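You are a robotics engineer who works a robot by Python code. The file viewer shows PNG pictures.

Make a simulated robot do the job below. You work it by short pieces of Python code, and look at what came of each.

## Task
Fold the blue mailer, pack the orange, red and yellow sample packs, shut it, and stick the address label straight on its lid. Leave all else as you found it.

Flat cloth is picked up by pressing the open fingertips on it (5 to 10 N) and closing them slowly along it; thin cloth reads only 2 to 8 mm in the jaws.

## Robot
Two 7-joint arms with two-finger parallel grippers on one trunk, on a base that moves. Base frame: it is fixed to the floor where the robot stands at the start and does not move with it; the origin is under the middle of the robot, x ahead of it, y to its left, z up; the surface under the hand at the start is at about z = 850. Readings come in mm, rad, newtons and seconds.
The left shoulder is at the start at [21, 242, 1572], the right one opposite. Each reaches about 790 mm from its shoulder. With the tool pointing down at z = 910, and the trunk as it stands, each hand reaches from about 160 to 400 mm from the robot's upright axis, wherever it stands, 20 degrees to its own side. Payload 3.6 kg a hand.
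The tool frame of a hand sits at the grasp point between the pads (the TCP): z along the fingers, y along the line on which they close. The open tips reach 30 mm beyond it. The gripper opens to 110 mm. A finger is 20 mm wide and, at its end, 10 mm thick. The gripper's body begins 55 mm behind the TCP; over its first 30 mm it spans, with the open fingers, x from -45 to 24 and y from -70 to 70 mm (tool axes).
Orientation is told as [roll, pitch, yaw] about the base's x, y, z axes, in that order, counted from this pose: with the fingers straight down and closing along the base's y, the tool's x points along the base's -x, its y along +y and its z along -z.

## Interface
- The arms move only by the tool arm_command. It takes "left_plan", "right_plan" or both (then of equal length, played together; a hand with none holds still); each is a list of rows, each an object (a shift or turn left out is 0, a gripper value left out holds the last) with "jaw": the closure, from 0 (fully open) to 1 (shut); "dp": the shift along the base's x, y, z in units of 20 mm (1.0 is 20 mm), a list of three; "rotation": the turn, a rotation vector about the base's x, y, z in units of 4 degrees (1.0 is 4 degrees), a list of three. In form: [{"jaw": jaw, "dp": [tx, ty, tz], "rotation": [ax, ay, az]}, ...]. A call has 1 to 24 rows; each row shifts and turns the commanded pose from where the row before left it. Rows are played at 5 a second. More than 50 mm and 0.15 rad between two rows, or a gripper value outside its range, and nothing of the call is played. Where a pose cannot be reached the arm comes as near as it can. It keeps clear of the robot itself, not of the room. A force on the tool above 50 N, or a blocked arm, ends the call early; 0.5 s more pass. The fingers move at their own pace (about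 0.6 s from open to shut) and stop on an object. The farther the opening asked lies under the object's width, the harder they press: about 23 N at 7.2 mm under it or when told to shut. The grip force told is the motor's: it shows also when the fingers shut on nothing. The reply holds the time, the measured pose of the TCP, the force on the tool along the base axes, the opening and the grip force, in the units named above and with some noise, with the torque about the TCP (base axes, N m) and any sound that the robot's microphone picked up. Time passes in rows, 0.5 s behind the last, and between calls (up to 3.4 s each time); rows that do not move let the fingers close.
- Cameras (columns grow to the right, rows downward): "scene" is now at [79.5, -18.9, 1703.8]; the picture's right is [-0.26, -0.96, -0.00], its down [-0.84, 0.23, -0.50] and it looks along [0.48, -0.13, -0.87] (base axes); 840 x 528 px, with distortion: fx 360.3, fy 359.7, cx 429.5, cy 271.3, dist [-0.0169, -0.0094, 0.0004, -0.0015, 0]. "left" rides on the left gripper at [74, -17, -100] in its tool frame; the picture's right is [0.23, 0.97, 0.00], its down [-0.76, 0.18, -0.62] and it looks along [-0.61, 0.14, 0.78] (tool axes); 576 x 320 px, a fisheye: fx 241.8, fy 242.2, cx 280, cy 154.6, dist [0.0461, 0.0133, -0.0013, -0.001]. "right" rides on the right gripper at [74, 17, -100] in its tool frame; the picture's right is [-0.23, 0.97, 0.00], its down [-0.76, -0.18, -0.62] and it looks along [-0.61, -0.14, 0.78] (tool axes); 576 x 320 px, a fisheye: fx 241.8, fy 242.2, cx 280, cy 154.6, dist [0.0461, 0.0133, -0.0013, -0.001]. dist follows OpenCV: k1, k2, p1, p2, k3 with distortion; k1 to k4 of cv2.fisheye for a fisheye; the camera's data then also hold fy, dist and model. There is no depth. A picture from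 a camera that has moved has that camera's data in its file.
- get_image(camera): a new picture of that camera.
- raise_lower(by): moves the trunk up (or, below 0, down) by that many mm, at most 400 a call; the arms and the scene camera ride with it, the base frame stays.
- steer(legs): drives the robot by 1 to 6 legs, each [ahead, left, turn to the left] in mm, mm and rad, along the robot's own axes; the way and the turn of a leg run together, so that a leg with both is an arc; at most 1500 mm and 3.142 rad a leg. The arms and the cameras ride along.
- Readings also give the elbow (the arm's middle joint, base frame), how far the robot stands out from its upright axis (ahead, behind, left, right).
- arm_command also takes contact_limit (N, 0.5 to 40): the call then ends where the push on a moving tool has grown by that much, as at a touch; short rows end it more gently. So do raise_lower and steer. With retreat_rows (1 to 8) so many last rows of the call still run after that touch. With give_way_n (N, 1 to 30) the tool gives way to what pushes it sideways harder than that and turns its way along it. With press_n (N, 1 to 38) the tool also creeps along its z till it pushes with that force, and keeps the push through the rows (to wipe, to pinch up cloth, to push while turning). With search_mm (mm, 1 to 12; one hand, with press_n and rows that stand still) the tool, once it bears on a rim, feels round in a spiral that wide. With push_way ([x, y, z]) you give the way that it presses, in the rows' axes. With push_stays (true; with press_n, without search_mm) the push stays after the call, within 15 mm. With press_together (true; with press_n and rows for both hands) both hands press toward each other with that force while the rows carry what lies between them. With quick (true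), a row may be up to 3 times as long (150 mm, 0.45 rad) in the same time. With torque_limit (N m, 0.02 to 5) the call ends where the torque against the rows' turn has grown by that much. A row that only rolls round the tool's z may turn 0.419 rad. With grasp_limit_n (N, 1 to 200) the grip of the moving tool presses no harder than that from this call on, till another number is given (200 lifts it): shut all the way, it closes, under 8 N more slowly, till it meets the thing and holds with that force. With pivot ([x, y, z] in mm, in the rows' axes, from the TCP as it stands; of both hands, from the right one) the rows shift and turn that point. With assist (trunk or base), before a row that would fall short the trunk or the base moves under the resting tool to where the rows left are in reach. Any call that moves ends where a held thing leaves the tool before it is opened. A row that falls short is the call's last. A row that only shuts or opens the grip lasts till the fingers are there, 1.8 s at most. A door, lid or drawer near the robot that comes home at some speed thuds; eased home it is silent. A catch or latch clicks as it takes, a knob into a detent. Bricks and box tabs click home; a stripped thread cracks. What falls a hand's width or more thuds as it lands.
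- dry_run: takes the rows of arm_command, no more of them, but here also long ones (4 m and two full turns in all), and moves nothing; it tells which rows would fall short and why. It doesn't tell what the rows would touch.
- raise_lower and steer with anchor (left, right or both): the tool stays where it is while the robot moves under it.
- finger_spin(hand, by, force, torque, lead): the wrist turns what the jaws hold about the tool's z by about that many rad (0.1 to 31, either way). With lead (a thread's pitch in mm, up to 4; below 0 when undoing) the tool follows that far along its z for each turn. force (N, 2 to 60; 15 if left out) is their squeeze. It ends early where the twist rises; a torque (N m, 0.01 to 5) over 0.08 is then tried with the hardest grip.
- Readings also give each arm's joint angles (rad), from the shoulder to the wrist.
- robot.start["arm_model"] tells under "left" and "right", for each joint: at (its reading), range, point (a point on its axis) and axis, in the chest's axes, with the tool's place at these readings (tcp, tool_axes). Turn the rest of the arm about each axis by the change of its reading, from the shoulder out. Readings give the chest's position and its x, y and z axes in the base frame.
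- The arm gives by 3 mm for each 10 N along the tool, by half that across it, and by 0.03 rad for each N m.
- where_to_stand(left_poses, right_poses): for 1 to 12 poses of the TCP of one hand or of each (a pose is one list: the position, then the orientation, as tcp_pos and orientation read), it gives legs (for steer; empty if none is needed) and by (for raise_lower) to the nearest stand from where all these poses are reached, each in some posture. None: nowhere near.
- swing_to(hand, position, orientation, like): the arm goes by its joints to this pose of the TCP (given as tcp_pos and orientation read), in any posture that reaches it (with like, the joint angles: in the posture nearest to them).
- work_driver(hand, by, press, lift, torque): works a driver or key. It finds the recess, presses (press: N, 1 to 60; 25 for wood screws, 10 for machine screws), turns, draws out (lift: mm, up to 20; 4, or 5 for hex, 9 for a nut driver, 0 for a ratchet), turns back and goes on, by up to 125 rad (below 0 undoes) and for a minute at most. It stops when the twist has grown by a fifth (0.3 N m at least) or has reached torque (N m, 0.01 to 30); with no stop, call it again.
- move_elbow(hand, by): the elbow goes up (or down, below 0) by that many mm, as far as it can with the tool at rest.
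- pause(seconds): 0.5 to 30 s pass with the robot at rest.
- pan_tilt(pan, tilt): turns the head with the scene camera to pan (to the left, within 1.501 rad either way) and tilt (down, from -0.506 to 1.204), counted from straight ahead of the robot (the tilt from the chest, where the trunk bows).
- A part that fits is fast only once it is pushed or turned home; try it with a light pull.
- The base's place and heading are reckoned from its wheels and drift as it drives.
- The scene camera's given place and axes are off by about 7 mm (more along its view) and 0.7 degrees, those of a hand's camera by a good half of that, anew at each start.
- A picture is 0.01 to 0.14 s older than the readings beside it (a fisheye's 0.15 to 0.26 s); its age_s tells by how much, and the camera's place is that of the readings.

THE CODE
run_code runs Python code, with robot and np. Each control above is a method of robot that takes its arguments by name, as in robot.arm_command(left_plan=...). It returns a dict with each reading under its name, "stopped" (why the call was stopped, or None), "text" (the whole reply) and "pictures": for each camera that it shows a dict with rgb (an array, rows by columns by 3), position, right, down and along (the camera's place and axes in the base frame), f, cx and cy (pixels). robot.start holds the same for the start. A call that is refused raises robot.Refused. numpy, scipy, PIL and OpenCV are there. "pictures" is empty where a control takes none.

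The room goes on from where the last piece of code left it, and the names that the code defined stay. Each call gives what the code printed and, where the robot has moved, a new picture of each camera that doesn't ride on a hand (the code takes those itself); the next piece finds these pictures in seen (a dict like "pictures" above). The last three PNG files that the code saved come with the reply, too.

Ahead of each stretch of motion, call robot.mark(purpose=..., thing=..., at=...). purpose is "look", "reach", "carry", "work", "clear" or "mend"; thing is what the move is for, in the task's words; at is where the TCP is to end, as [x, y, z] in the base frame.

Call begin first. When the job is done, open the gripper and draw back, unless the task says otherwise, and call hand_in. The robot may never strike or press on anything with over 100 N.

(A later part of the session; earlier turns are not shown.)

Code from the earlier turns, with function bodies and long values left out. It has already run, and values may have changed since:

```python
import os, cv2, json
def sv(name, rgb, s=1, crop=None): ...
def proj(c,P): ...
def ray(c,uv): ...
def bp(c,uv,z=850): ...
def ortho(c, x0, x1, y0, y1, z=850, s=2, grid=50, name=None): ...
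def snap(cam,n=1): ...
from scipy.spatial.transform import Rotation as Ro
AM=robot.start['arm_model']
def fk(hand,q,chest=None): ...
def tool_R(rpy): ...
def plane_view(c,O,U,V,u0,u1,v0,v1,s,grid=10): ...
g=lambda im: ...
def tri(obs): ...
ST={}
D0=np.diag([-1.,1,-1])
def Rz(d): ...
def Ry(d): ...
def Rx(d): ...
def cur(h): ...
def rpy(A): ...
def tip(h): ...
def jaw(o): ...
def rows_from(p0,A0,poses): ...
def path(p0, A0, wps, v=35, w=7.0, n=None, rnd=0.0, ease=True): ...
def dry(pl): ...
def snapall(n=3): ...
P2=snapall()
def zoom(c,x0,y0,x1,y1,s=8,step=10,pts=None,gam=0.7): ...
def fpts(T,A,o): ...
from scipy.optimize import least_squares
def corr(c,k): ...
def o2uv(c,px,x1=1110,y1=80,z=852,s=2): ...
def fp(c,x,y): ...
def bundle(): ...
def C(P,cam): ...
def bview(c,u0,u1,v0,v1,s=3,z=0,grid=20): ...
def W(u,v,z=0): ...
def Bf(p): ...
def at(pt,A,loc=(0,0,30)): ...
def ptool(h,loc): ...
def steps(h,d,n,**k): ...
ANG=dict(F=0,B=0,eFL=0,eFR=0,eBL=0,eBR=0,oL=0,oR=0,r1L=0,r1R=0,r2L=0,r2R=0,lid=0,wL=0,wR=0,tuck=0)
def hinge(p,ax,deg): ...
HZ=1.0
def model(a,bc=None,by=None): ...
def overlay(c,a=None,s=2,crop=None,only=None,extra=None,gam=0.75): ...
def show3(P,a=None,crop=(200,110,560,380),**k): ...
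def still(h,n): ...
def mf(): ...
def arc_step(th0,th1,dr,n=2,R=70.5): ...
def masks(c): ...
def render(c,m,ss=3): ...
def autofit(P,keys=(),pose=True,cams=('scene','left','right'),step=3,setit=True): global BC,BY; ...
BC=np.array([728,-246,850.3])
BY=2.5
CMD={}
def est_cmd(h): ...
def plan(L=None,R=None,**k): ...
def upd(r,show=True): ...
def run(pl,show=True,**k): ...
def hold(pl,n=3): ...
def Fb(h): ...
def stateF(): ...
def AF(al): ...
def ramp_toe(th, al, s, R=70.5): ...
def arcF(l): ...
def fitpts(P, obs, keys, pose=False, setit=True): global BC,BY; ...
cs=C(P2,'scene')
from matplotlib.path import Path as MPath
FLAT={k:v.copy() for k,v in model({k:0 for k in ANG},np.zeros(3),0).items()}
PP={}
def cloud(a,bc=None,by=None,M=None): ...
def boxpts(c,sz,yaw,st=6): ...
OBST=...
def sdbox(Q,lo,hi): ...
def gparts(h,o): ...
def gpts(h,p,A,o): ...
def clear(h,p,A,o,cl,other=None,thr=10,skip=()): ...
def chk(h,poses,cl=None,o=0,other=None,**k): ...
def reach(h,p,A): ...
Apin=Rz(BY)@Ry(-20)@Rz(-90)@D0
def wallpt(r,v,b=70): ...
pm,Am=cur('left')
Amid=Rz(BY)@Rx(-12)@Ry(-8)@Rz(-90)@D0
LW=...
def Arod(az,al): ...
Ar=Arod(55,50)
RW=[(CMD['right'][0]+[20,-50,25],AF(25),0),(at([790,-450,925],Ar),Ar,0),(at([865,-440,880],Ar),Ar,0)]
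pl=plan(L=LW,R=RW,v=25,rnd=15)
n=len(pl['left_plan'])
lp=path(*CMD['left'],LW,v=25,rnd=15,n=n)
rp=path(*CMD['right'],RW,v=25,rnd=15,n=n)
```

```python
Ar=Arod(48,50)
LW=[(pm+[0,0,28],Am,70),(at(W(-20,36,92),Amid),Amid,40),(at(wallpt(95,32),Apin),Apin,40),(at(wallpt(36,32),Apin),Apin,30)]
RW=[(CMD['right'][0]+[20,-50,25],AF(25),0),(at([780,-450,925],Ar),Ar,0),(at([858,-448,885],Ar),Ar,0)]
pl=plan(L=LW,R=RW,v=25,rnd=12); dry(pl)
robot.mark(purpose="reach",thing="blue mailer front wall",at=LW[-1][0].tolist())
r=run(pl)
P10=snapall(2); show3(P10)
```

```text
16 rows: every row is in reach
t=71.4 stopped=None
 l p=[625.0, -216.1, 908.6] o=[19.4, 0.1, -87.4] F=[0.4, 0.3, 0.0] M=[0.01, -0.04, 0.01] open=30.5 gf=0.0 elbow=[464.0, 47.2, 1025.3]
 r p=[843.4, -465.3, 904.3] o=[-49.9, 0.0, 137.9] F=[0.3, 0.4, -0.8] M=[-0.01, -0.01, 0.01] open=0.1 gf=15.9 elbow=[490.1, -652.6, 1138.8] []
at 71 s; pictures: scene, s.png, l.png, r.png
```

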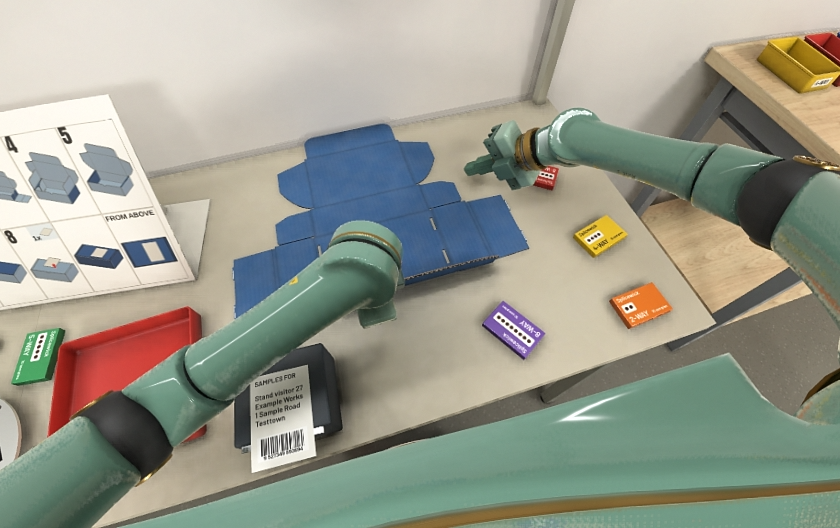

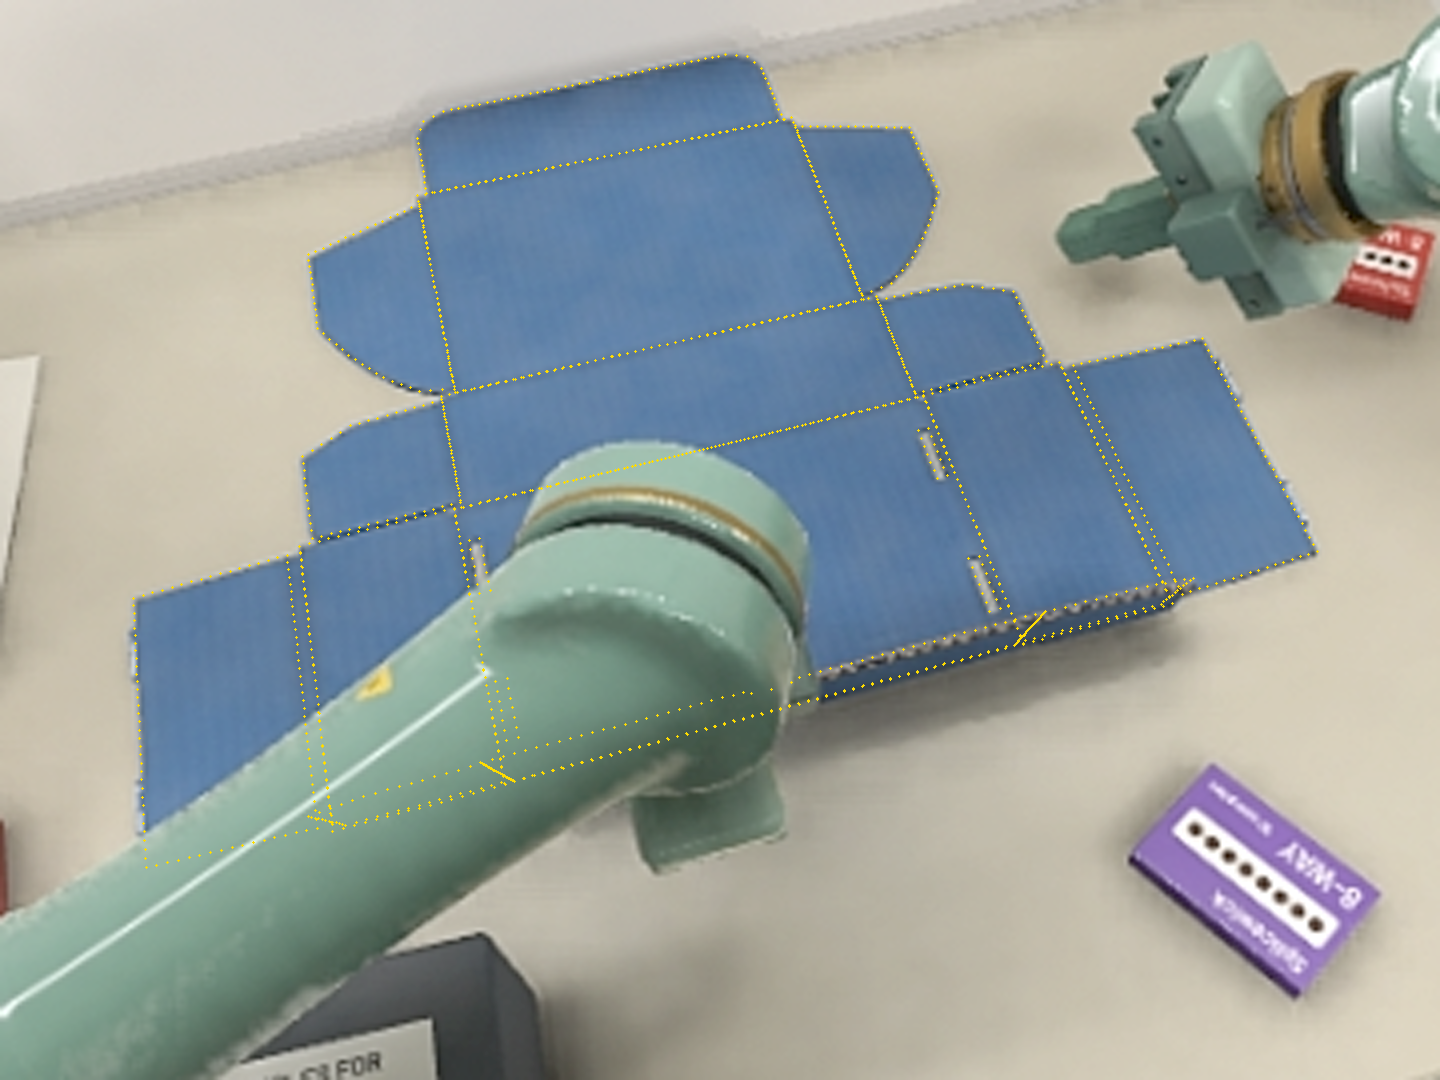

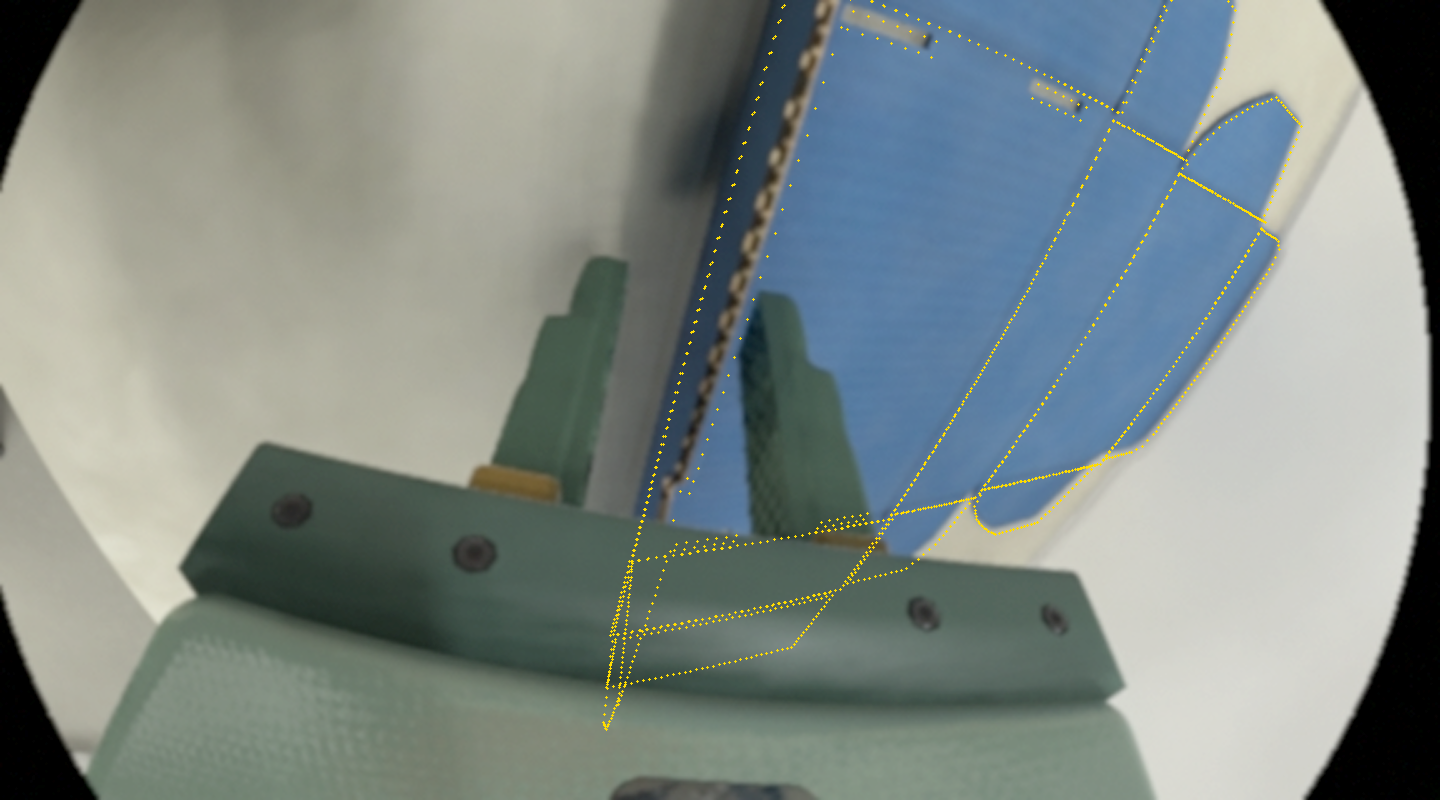

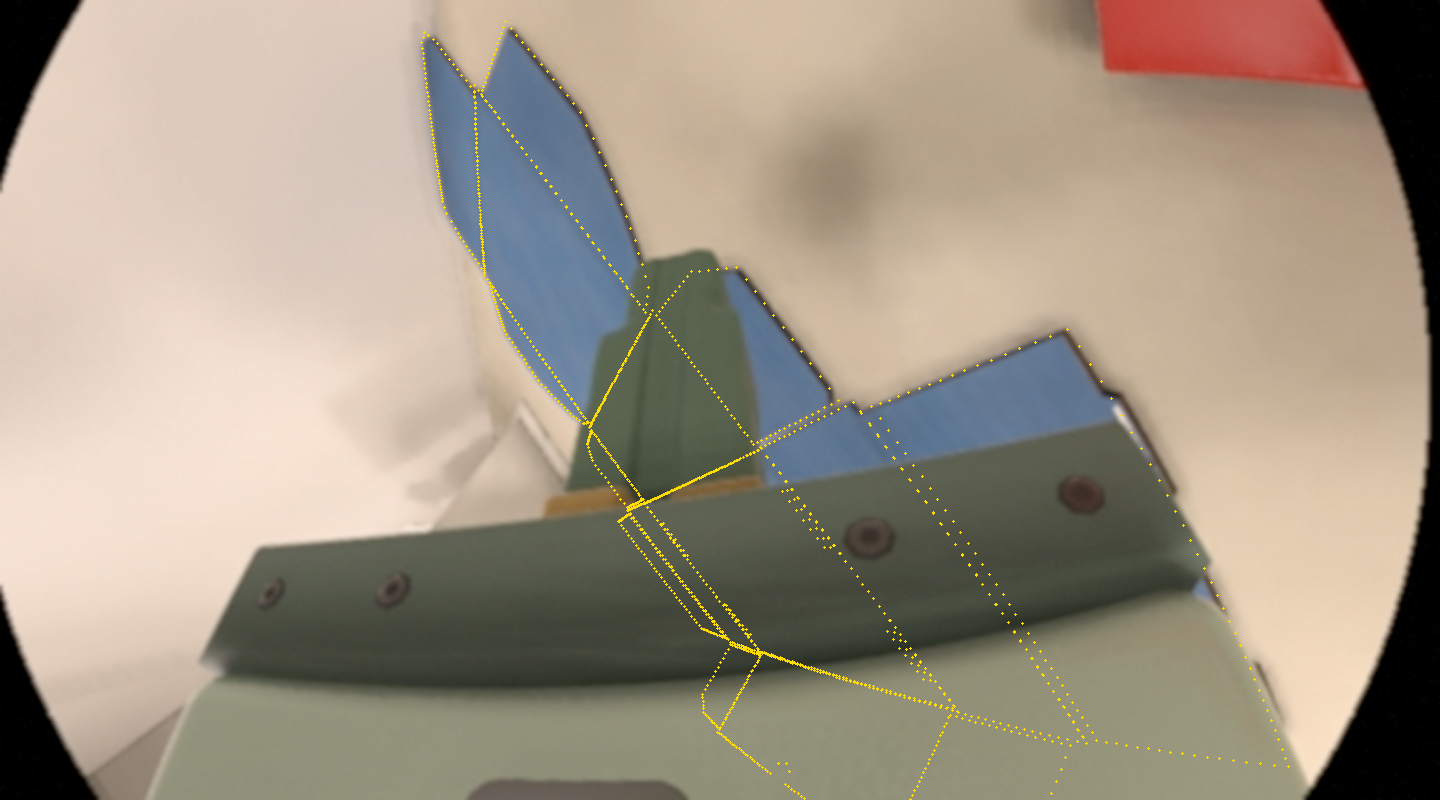

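```python
HZ=1.9
for n in PP: PP[n][:,2]=1.3
robot.mark(purpose="carry",thing="blue mailer",at=[570,-200,948])
r=run({'left_plan':[{'jaw':1.0,'dp':[-0.08,0,0]}]})
def T4(R=np.eye(3),c=np.zeros(3),t=np.zeros(3)):
    M=np.eye(4); M[:3,:3]=R; M[:3,3]=np.array(c)-R@np.array(c,float)+t; return M
def app(M,p,A): return M[:3,:3]@p+M[:3,3],M[:3,:3]@A
BC1=np.array([672,-242,850.3]); Mmove=T4(Rz(-BY),BC,BC1-BC); Mroll=T4(Rx(-10),BC1+[0,262,0])
pg,Ag=CMD['left']; p1,A1=app(Mmove,pg,Ag); p2,A2=app(Mroll@Mmove,pg,Ag); print(p1,p2)
pl=plan(L=[(p2,A2,None)],v=11,w=2); dry(pl)
r=run(pl)
BCo,BYo=BC.copy(),BY; BC,BY=BC1,0.0
P11=snapall(2)
ex={n+'_':(np.c_[P,np.ones(len(P))]@Mroll.T)[:,:3] for n,P in model(ANG).items()}
show3(P11,extra=ex,only=list(ex))
```

```text
t=72.2 stopped=None
 l p=[623.5, -218.2, 909.9] o=[19.8, 0.2, -87.5] F=[0.7, 0.0, 3.6] M=[0.0, -0.15, -0.01] open=2.6 gf=22.6 elbow=[464.4, 45.7, 1029.0]
 r p=[843.5, -465.2, 904.0] o=[-49.9, 0.0, 137.9] F=[-0.5, -0.2, 0.0] M=[0.02, -0.02, 0.01] open=0.1 gf=15.6 elbow=[490.1, -652.6, 1138.8] []
[ 570.41541631 -206.98956864  908.6       ] [ 570.41541631 -193.41739829  947.13061694]
8 rows: every row is in reach
t=74.2 stopped=None
 l p=[568.8, -194.2, 946.9] o=[18.9, -9.6, -89.8] F=[-0.4, 0.2, -0.8] M=[0.13, 0.01, -0.03] open=2.6 gf=22.8 elbow=[434.4, 93.9, 1016.4]
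 r p=[843.5, -465.0, 904.1] o=[-49.9, 0.0, 137.9] F=[-0.6, 0.8, -1.6] M=[0.0, 0.01, 0.01] open=0.1 gf=15.8 elbow=[490.1, -652.6, 1138.8] []
at 74 s; pictures: scene, s.png, l.png, r.png
```

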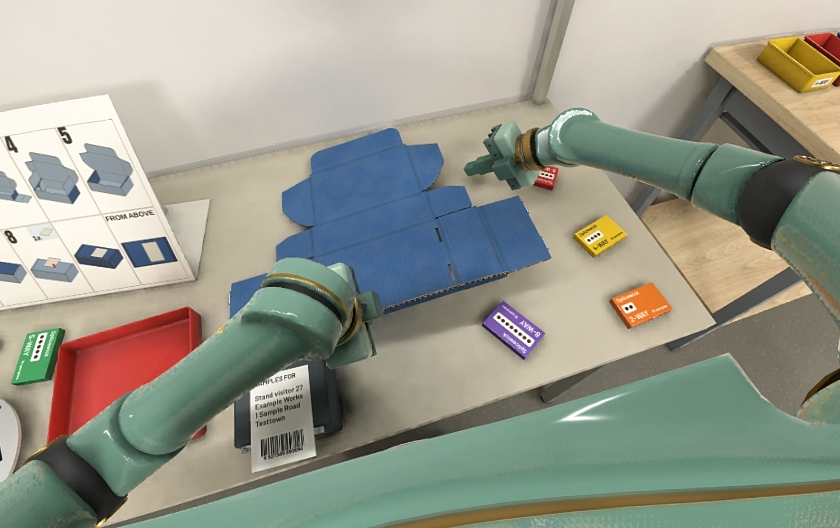

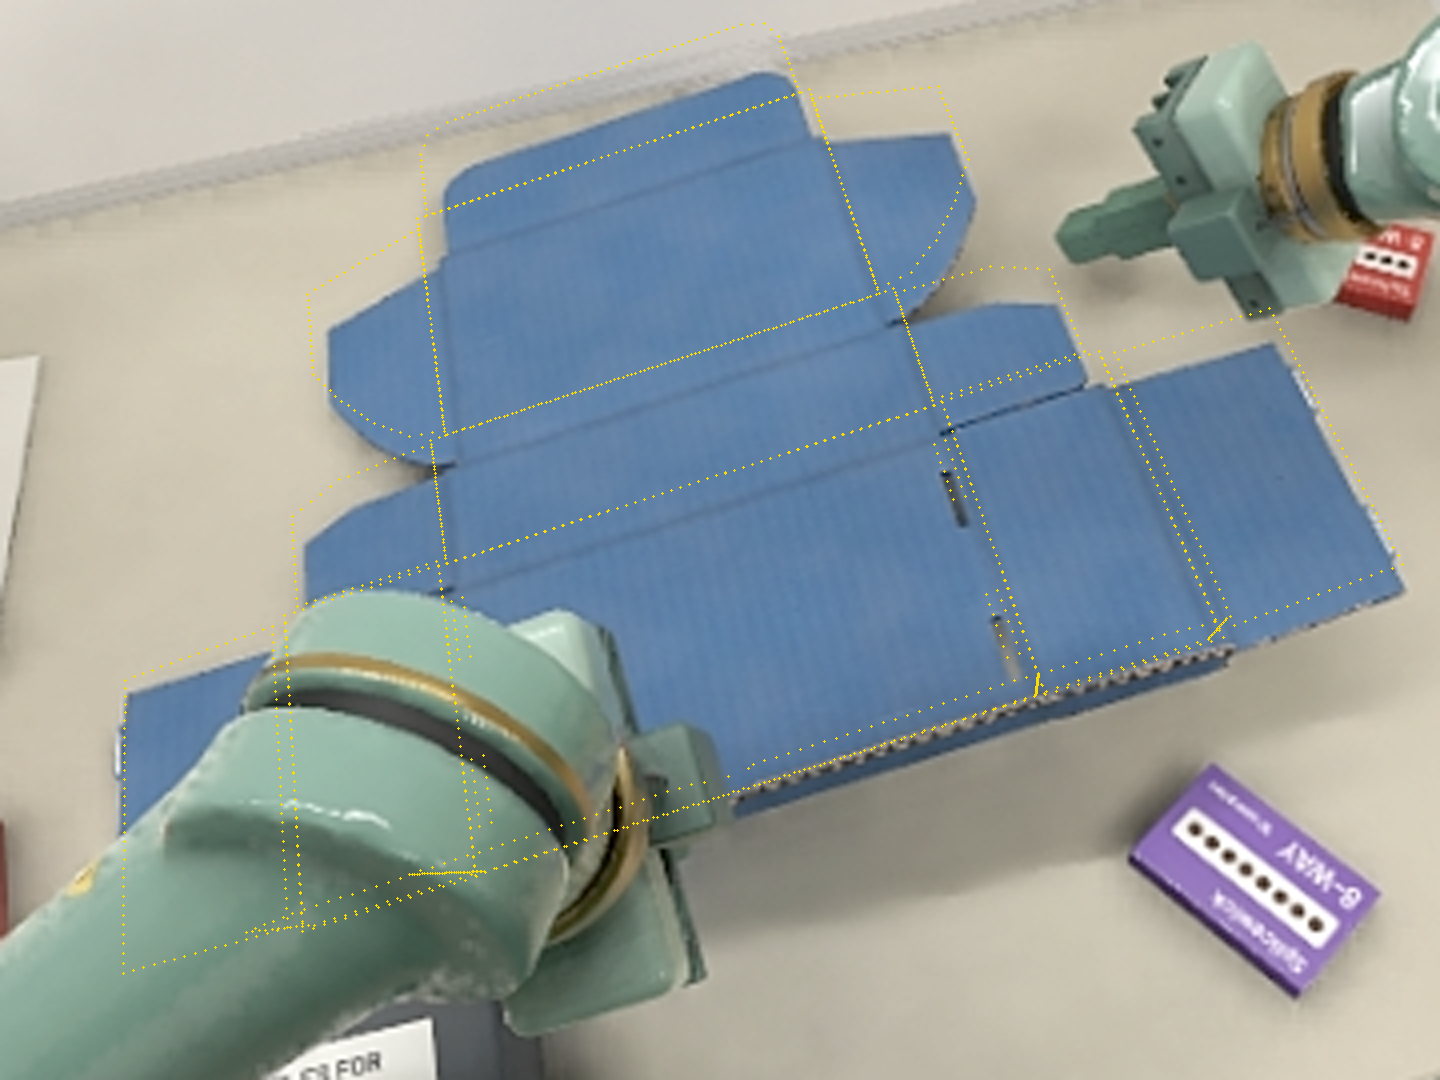

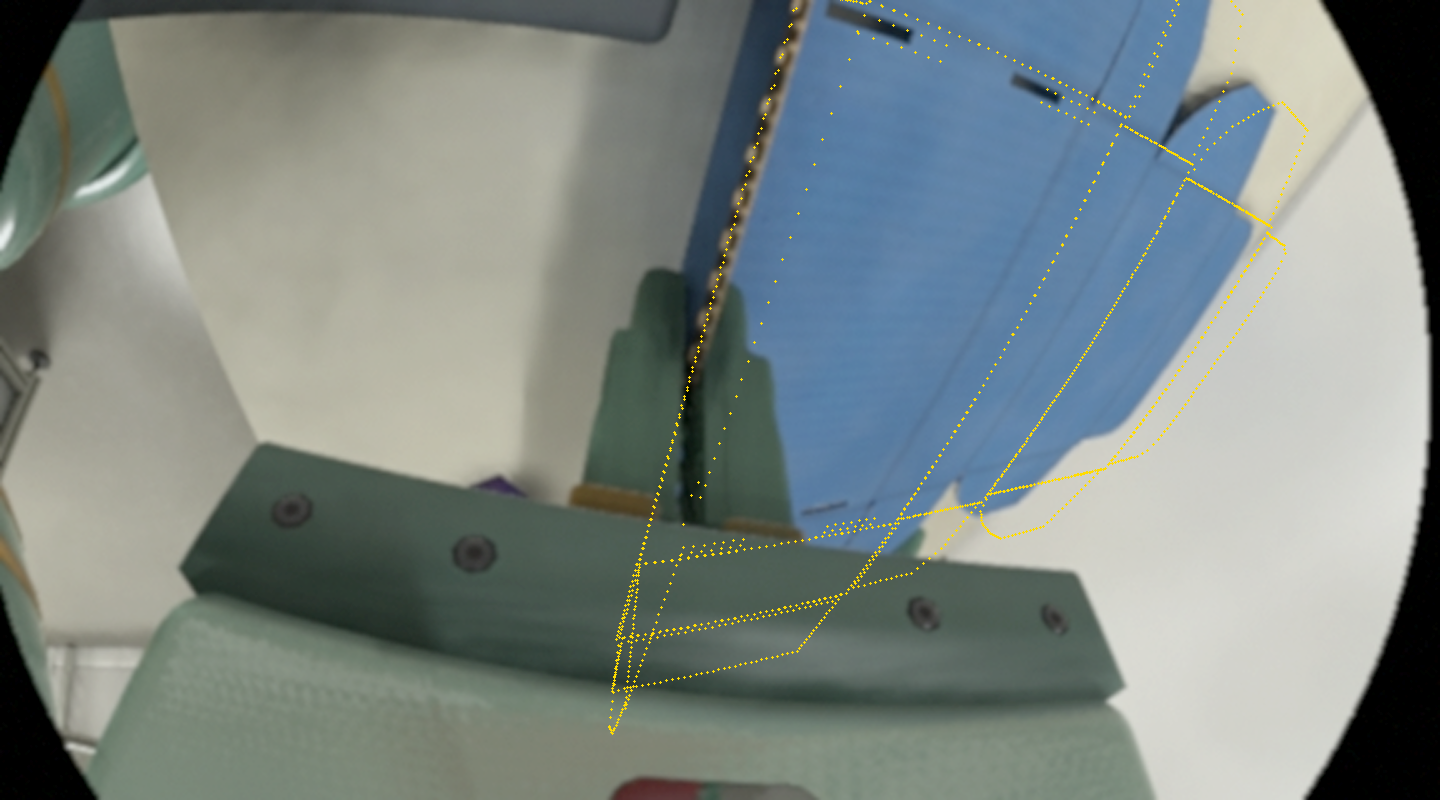

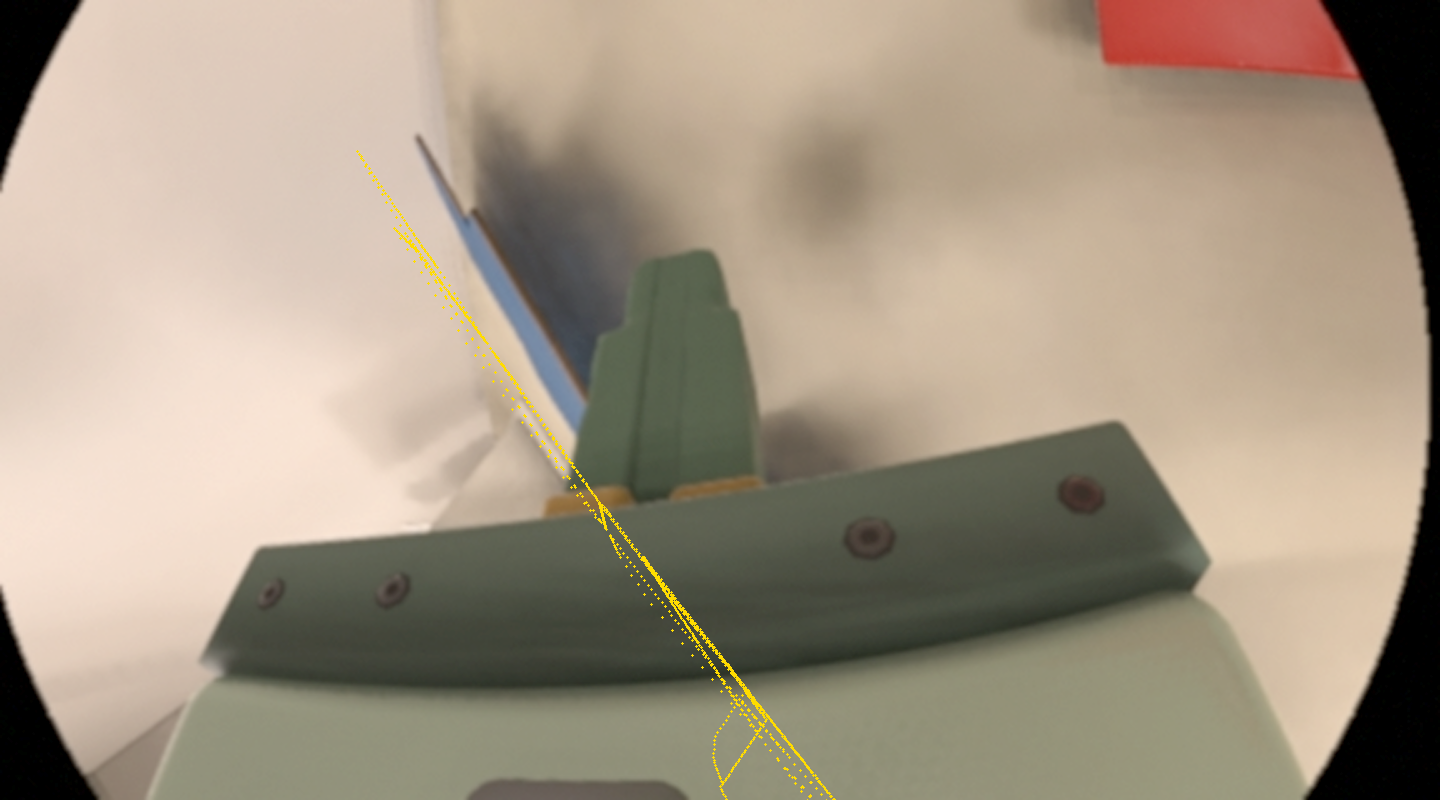

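```python
def sp(x,y,crop=(200,110),s=4): return np.array([crop[0]+x/s-0.5,crop[1]+y/s-0.5])
def hp(x,y,s=2.5): return np.array([x/s-0.5,y/s-0.5])
ob=[('scene',sp(950,133),(262,-166)),('scene',sp(976,205),(208,-166)),('right',hp(475,210),(262,-166)),('scene',sp(1273,343),(68,-262)),('scene',sp(1405,592),(-68,-262)),('scene',sp(329,330),(262,166)),('scene',sp(329,400),(208,166)),('scene',sp(127,694),(68,262)),('left',hp(1250,84),(208,166)),('left',hp(1035,88),(39,109)),('left',hp(868,22),(-39,109))]
def res(x):
    R=Ro.from_euler('xyz',x[3:],degrees=True).as_matrix(); return np.concatenate([proj(C(P11,c),x[:3]+R@[q[0],q[1],2.5])[0]-uv for c,uv,q in ob])
s=least_squares(res,[667,-240,890,-10,3,0]); print(s.x.round(1),s.fun.round(1))
R=Ro.from_euler('xyz',s.x[3:],degrees=True).as_matrix()
for q in[(262,-166),(208,-166),(262,166),(127,-181),(-74,-115),(-74,115)]: print(q,(s.x[:3]+R@[q[0],q[1],0]).round(1))
print(tri([(C(P11,'scene'),sp(950,133)),(C(P11,'right'),hp(475,210))]))
Mt=np.eye(4); Mt[:3,:3]=R; Mt[:3,3]=s.x[:3]
clT=cloud(ANG,np.zeros(3),0,Mt)
for tp in [(905,-385,861),(910,-380,861),(912,-375,861)]:
    p=at(tp,Ar); print(tp,reach('right',p,Ar),clear('right',p,Ar,0,clT,thr=12))
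print(np.array(ST['right_tcp_pos'])-CMD['right'][0])
```

```text
[ 6.633e+02 -2.384e+02  8.866e+02 -9.100e+00  2.600e+00 -6.000e-01] [-0.4  0.6  0.3 -0.1 -0.9 -0.5  0.1  1.5  0.2  1.2 -0.5  0.1  0.3  1.8
  2.   2.4  0.7 -0.3  0.9  0.5  1.2  0.3]
(262, -166) [ 924.6 -405.   901. ]
(208, -166) [ 870.6 -404.5  903.5]
(262, 166) [925.5 -77.2 848.3]
(127, -181) [ 789.7 -418.4  909.6]
(-74, -115) [ 589.1 -351.2  908.2]
(-74, 115) [ 589.8 -124.1  871.7]
(array([ 924.2, -405.3,  904. ]), [[0.0, 0.5], [-1.2, -0.2]])
(905, -385, 861) 578.763565164368 ['t+/wR 10', 't-/wR -3', 'f+/table 3', 'f-/table 11']
(910, -380, 861) 582.7088792175764 ['t+/wR 6', 't-/wR -6', 'f+/table 3', 'f-/table 11']
(912, -375, 861) 584.0911343698273 ['f-/wR 12', 't+/wR 2', 't-/wR -8', 'f+/table 3', 'f-/table 11']
[ 0.48875674  0.18922946 -0.19181415]
at 74 s; pictures: none, as the robot has not moved
```

```python
pR=at((906,-386,862),Ar)
robot.mark(purpose="reach",thing="blue mailer lid",at=pR.tolist())
r=run(plan(R=[(at((885,-415,863),Ar),Ar,None),(pR,Ar,None)],v=16,rnd=8))
assert not r['bad']
robot.mark(purpose="carry",thing="blue mailer",at=p1.tolist())
r=run(plan(L=[(p1+[0,0,1],A1,None)],v=12,w=3))
assert not r['bad']
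P12=snapall(1); BC=np.array([666,-241,850.3]); BY=-0.3
show3(P12)
```

```text
t=76.1 stopped=None
 l p=[569.8, -191.4, 947.1] o=[19.4, -9.7, -89.8] F=[0.3, 0.6, 1.0] M=[0.1, 0.02, 0.02] open=2.6 gf=23.3 elbow=[435.1, 95.0, 1018.5]
 r p=[890.5, -402.1, 883.2] o=[-49.9, -0.1, 137.8] F=[-0.7, 0.0, 0.3] M=[0.01, 0.05, 0.03] open=0.1 gf=15.6 elbow=[532.1, -564.5, 1118.7] []
t=77.4 stopped=None
 l p=[571.4, -207.6, 911.3] o=[19.8, 0.1, -89.0] F=[-0.5, -0.1, 1.8] M=[0.05, -0.03, 0.36] open=2.6 gf=23.0 elbow=[433.9, 62.1, 1009.7]
 r p=[890.3, -402.4, 880.9] o=[-49.9, -0.1, 137.7] F=[0.6, -2.1, -0.3] M=[0.04, 0.0, 0.05] open=0.1 gf=15.4 elbow=[532.1, -564.5, 1118.7] []
at 77 s; pictures: scene, s.png, l.png, r.png
```

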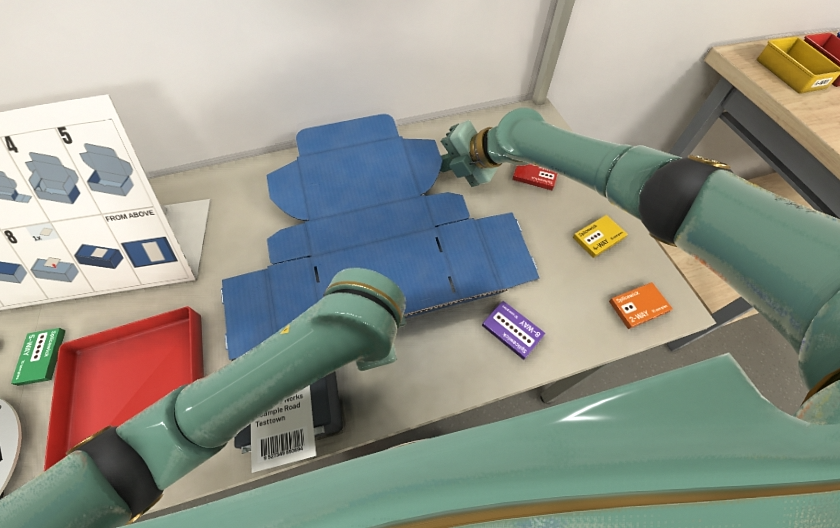

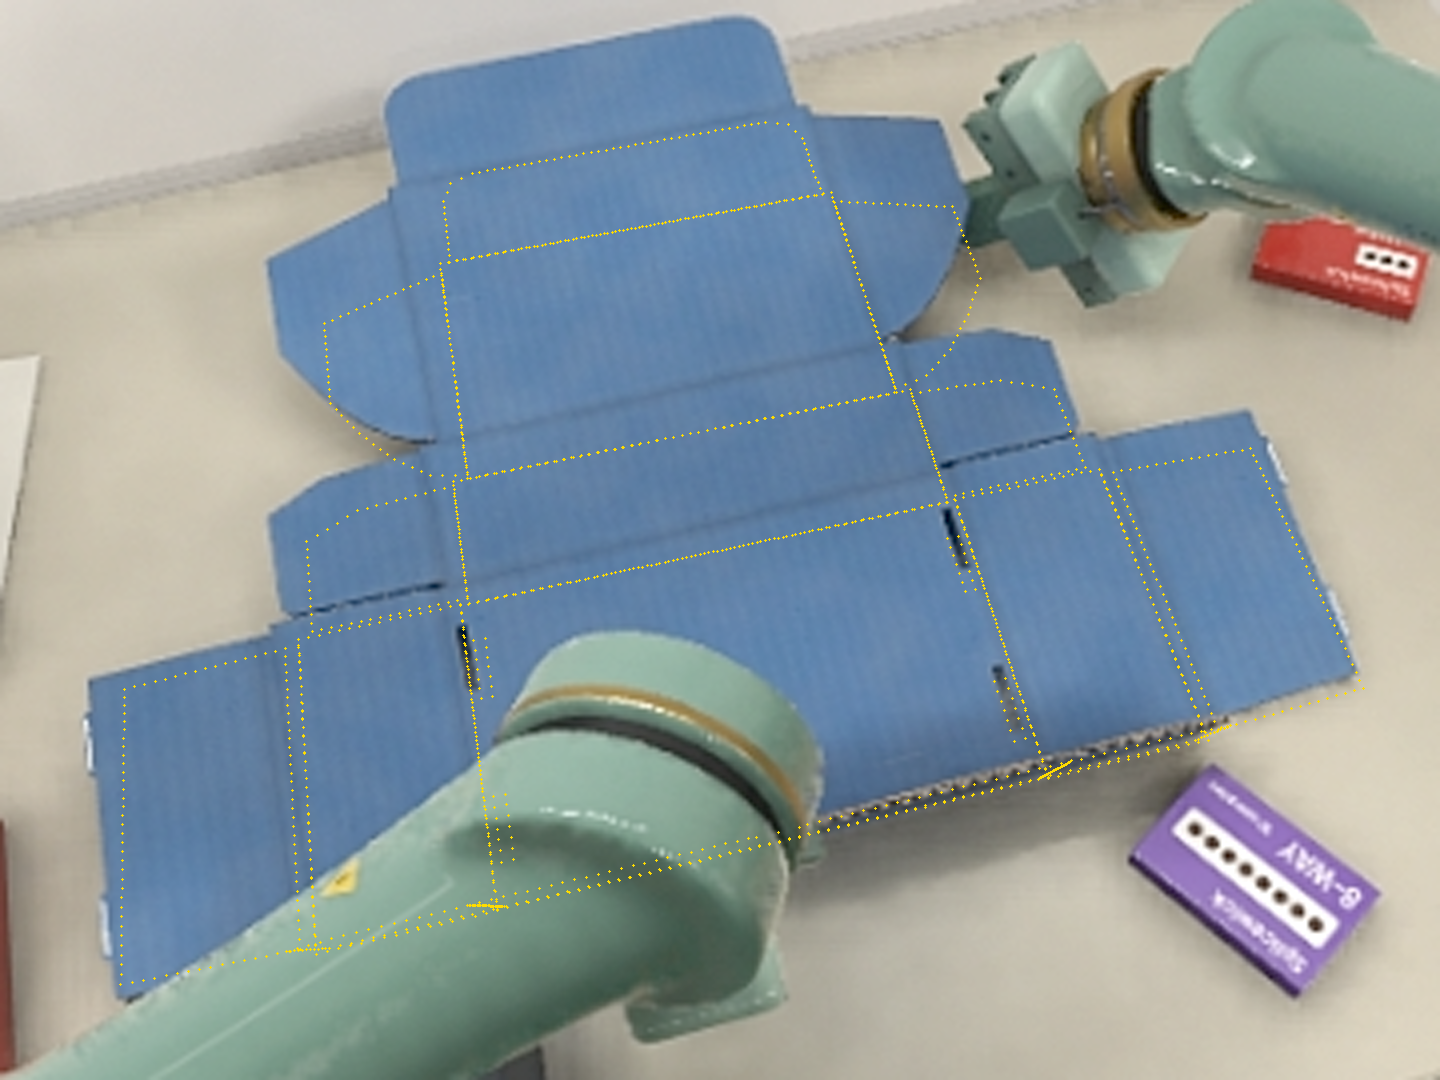

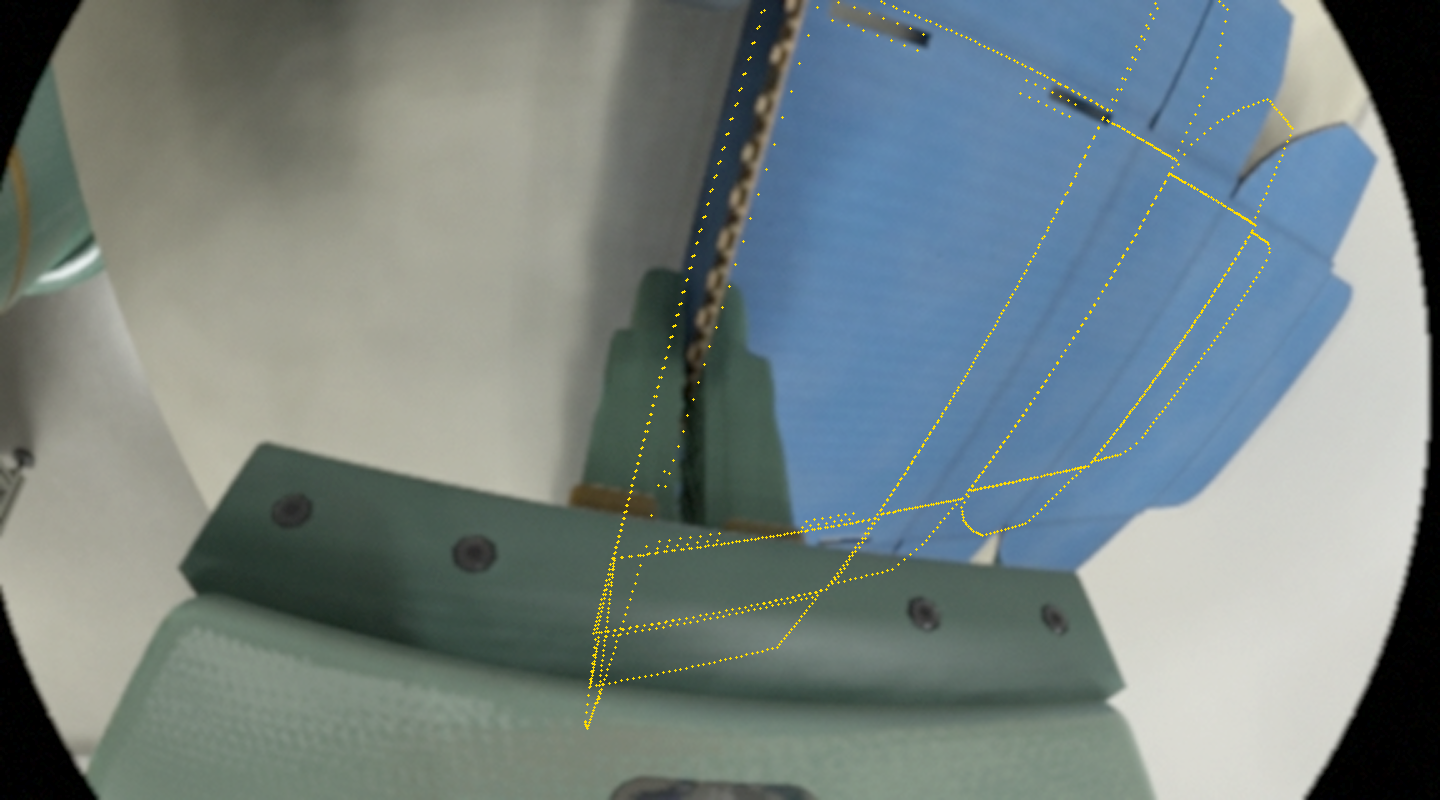

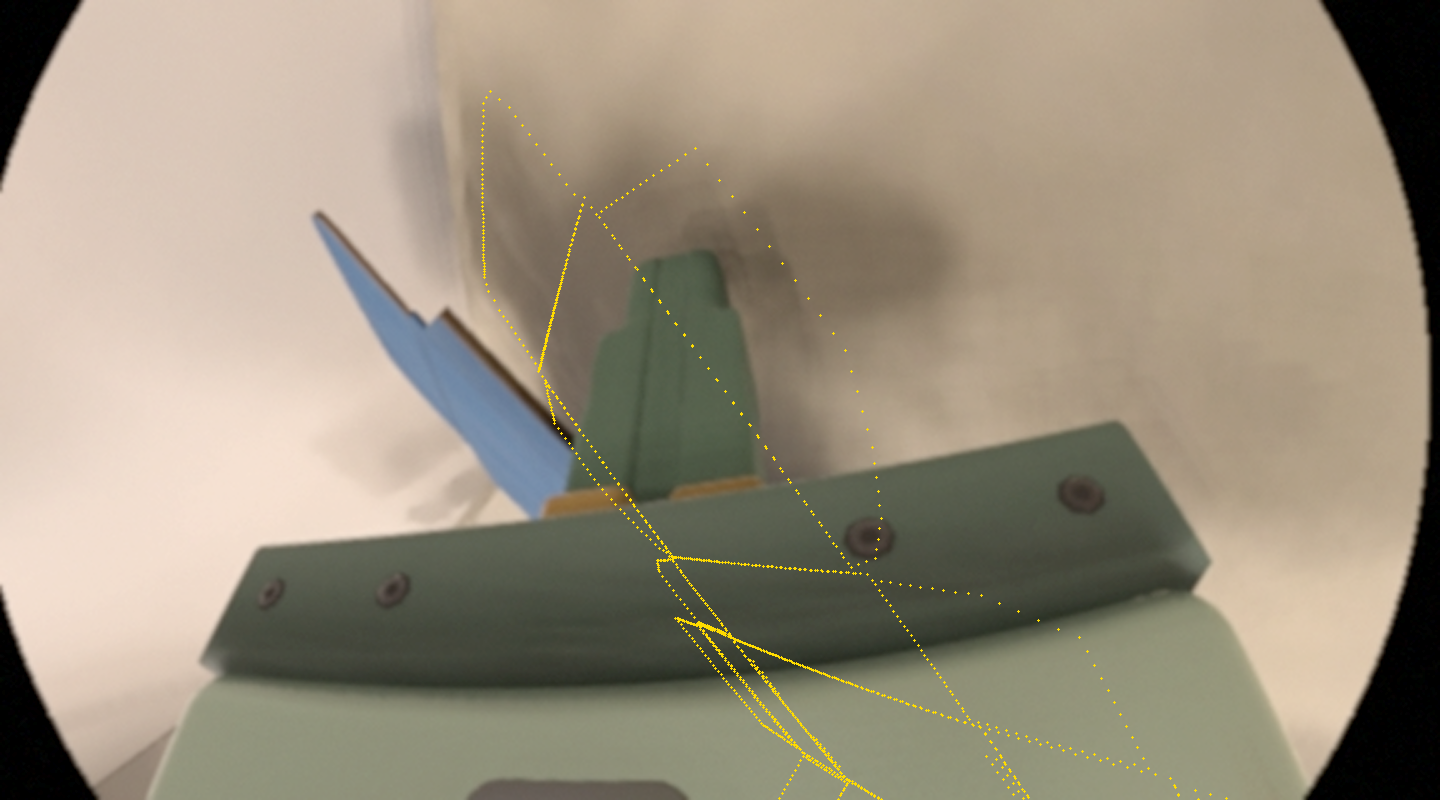

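```python
BC=np.array([666,-239,850.3]); BY=0.8
AL=Rz(BY)@Rx(-25)@Rz(-90)@D0; Amid=Rz(BY)@Rx(-12)@Ry(-6)@Rz(-90)@D0
LT=(10,0,30)
p0,A0=CMD['left']
robot.mark(purpose="reach",thing="blue mailer",at=at(W(-8,55,3),AL,LT).tolist())
r=run({'left_plan':[{'jaw':jaw(26)}]},show=False)
LW=[(p0-52*A0[:,2],A0,26),(at(W(-55,45,92),Amid),Amid,26),(at(W(-12,55,62),AL,LT),AL,70),(at(W(-8,55,30),AL,LT),AL,70),(at(W(-8,55,4),AL,LT),AL,70)]
lp=path(*CMD['left'],LW,v=20,rnd=10); chk('left',lp,o=26,thr=6); pl=plan(L=LW,v=20,rnd=10); dry(pl)
r=run(pl)
assert not r['bad']
r=run(steps('left',[0,0,0],6),press_n=32,push_way=[0,0,-1],push_stays=True)
P13=snapall(2); ANG.update(B=13,lid=8,wR=8,F=67)
autofit(P13,['B','lid','wR']); show3(P13)
```

```text
left 12 ['f+/base 3', 'f-/base 3', 'f+/table 4', 'f-/table 4']
13 rows: every row is in reach
t=81.0 stopped=None
 l p=[658.5, -180.2, 885.3] o=[0.0, -25.0, -89.4] F=[0.1, -0.2, 0.5] M=[0.0, -0.02, 0.03] open=69.4 gf=0.1 elbow=[423.8, 67.5, 1006.6]
 r p=[891.3, -401.6, 881.9] o=[-50.0, -0.1, 137.7] F=[-0.7, 0.0, -0.8] M=[0.05, -0.02, -0.01] open=0.1 gf=15.4 elbow=[533.0, -568.7, 1117.7] []
t=82.4 stopped=None
 l p=[658.3, -179.6, 883.9] o=[0.1, -25.6, -89.5] F=[-1.55, 2.12, 24.46] M=[-0.06, 0.3, 0.01] open=70.0 gf=0.7 elbow=[423.8, 67.5, 1006.6]
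 r p=[887.7, -402.2, 881.7] o=[-50.0, 0.1, 137.7] F=[-0.12, -0.03, 0.11] M=[0.0, 0.02, 0.01] open=0.1 gf=15.2 elbow=[534.2, -566.0, 1118.0] []
fit [ 660.  -231.1  850.3] 4.77 {'B': np.float64(-5.3), 'lid': np.float64(7.2), 'wR': np.float64(3.1)} 4760
at 82 s; pictures: scene, s.png, l.png, r.png
```

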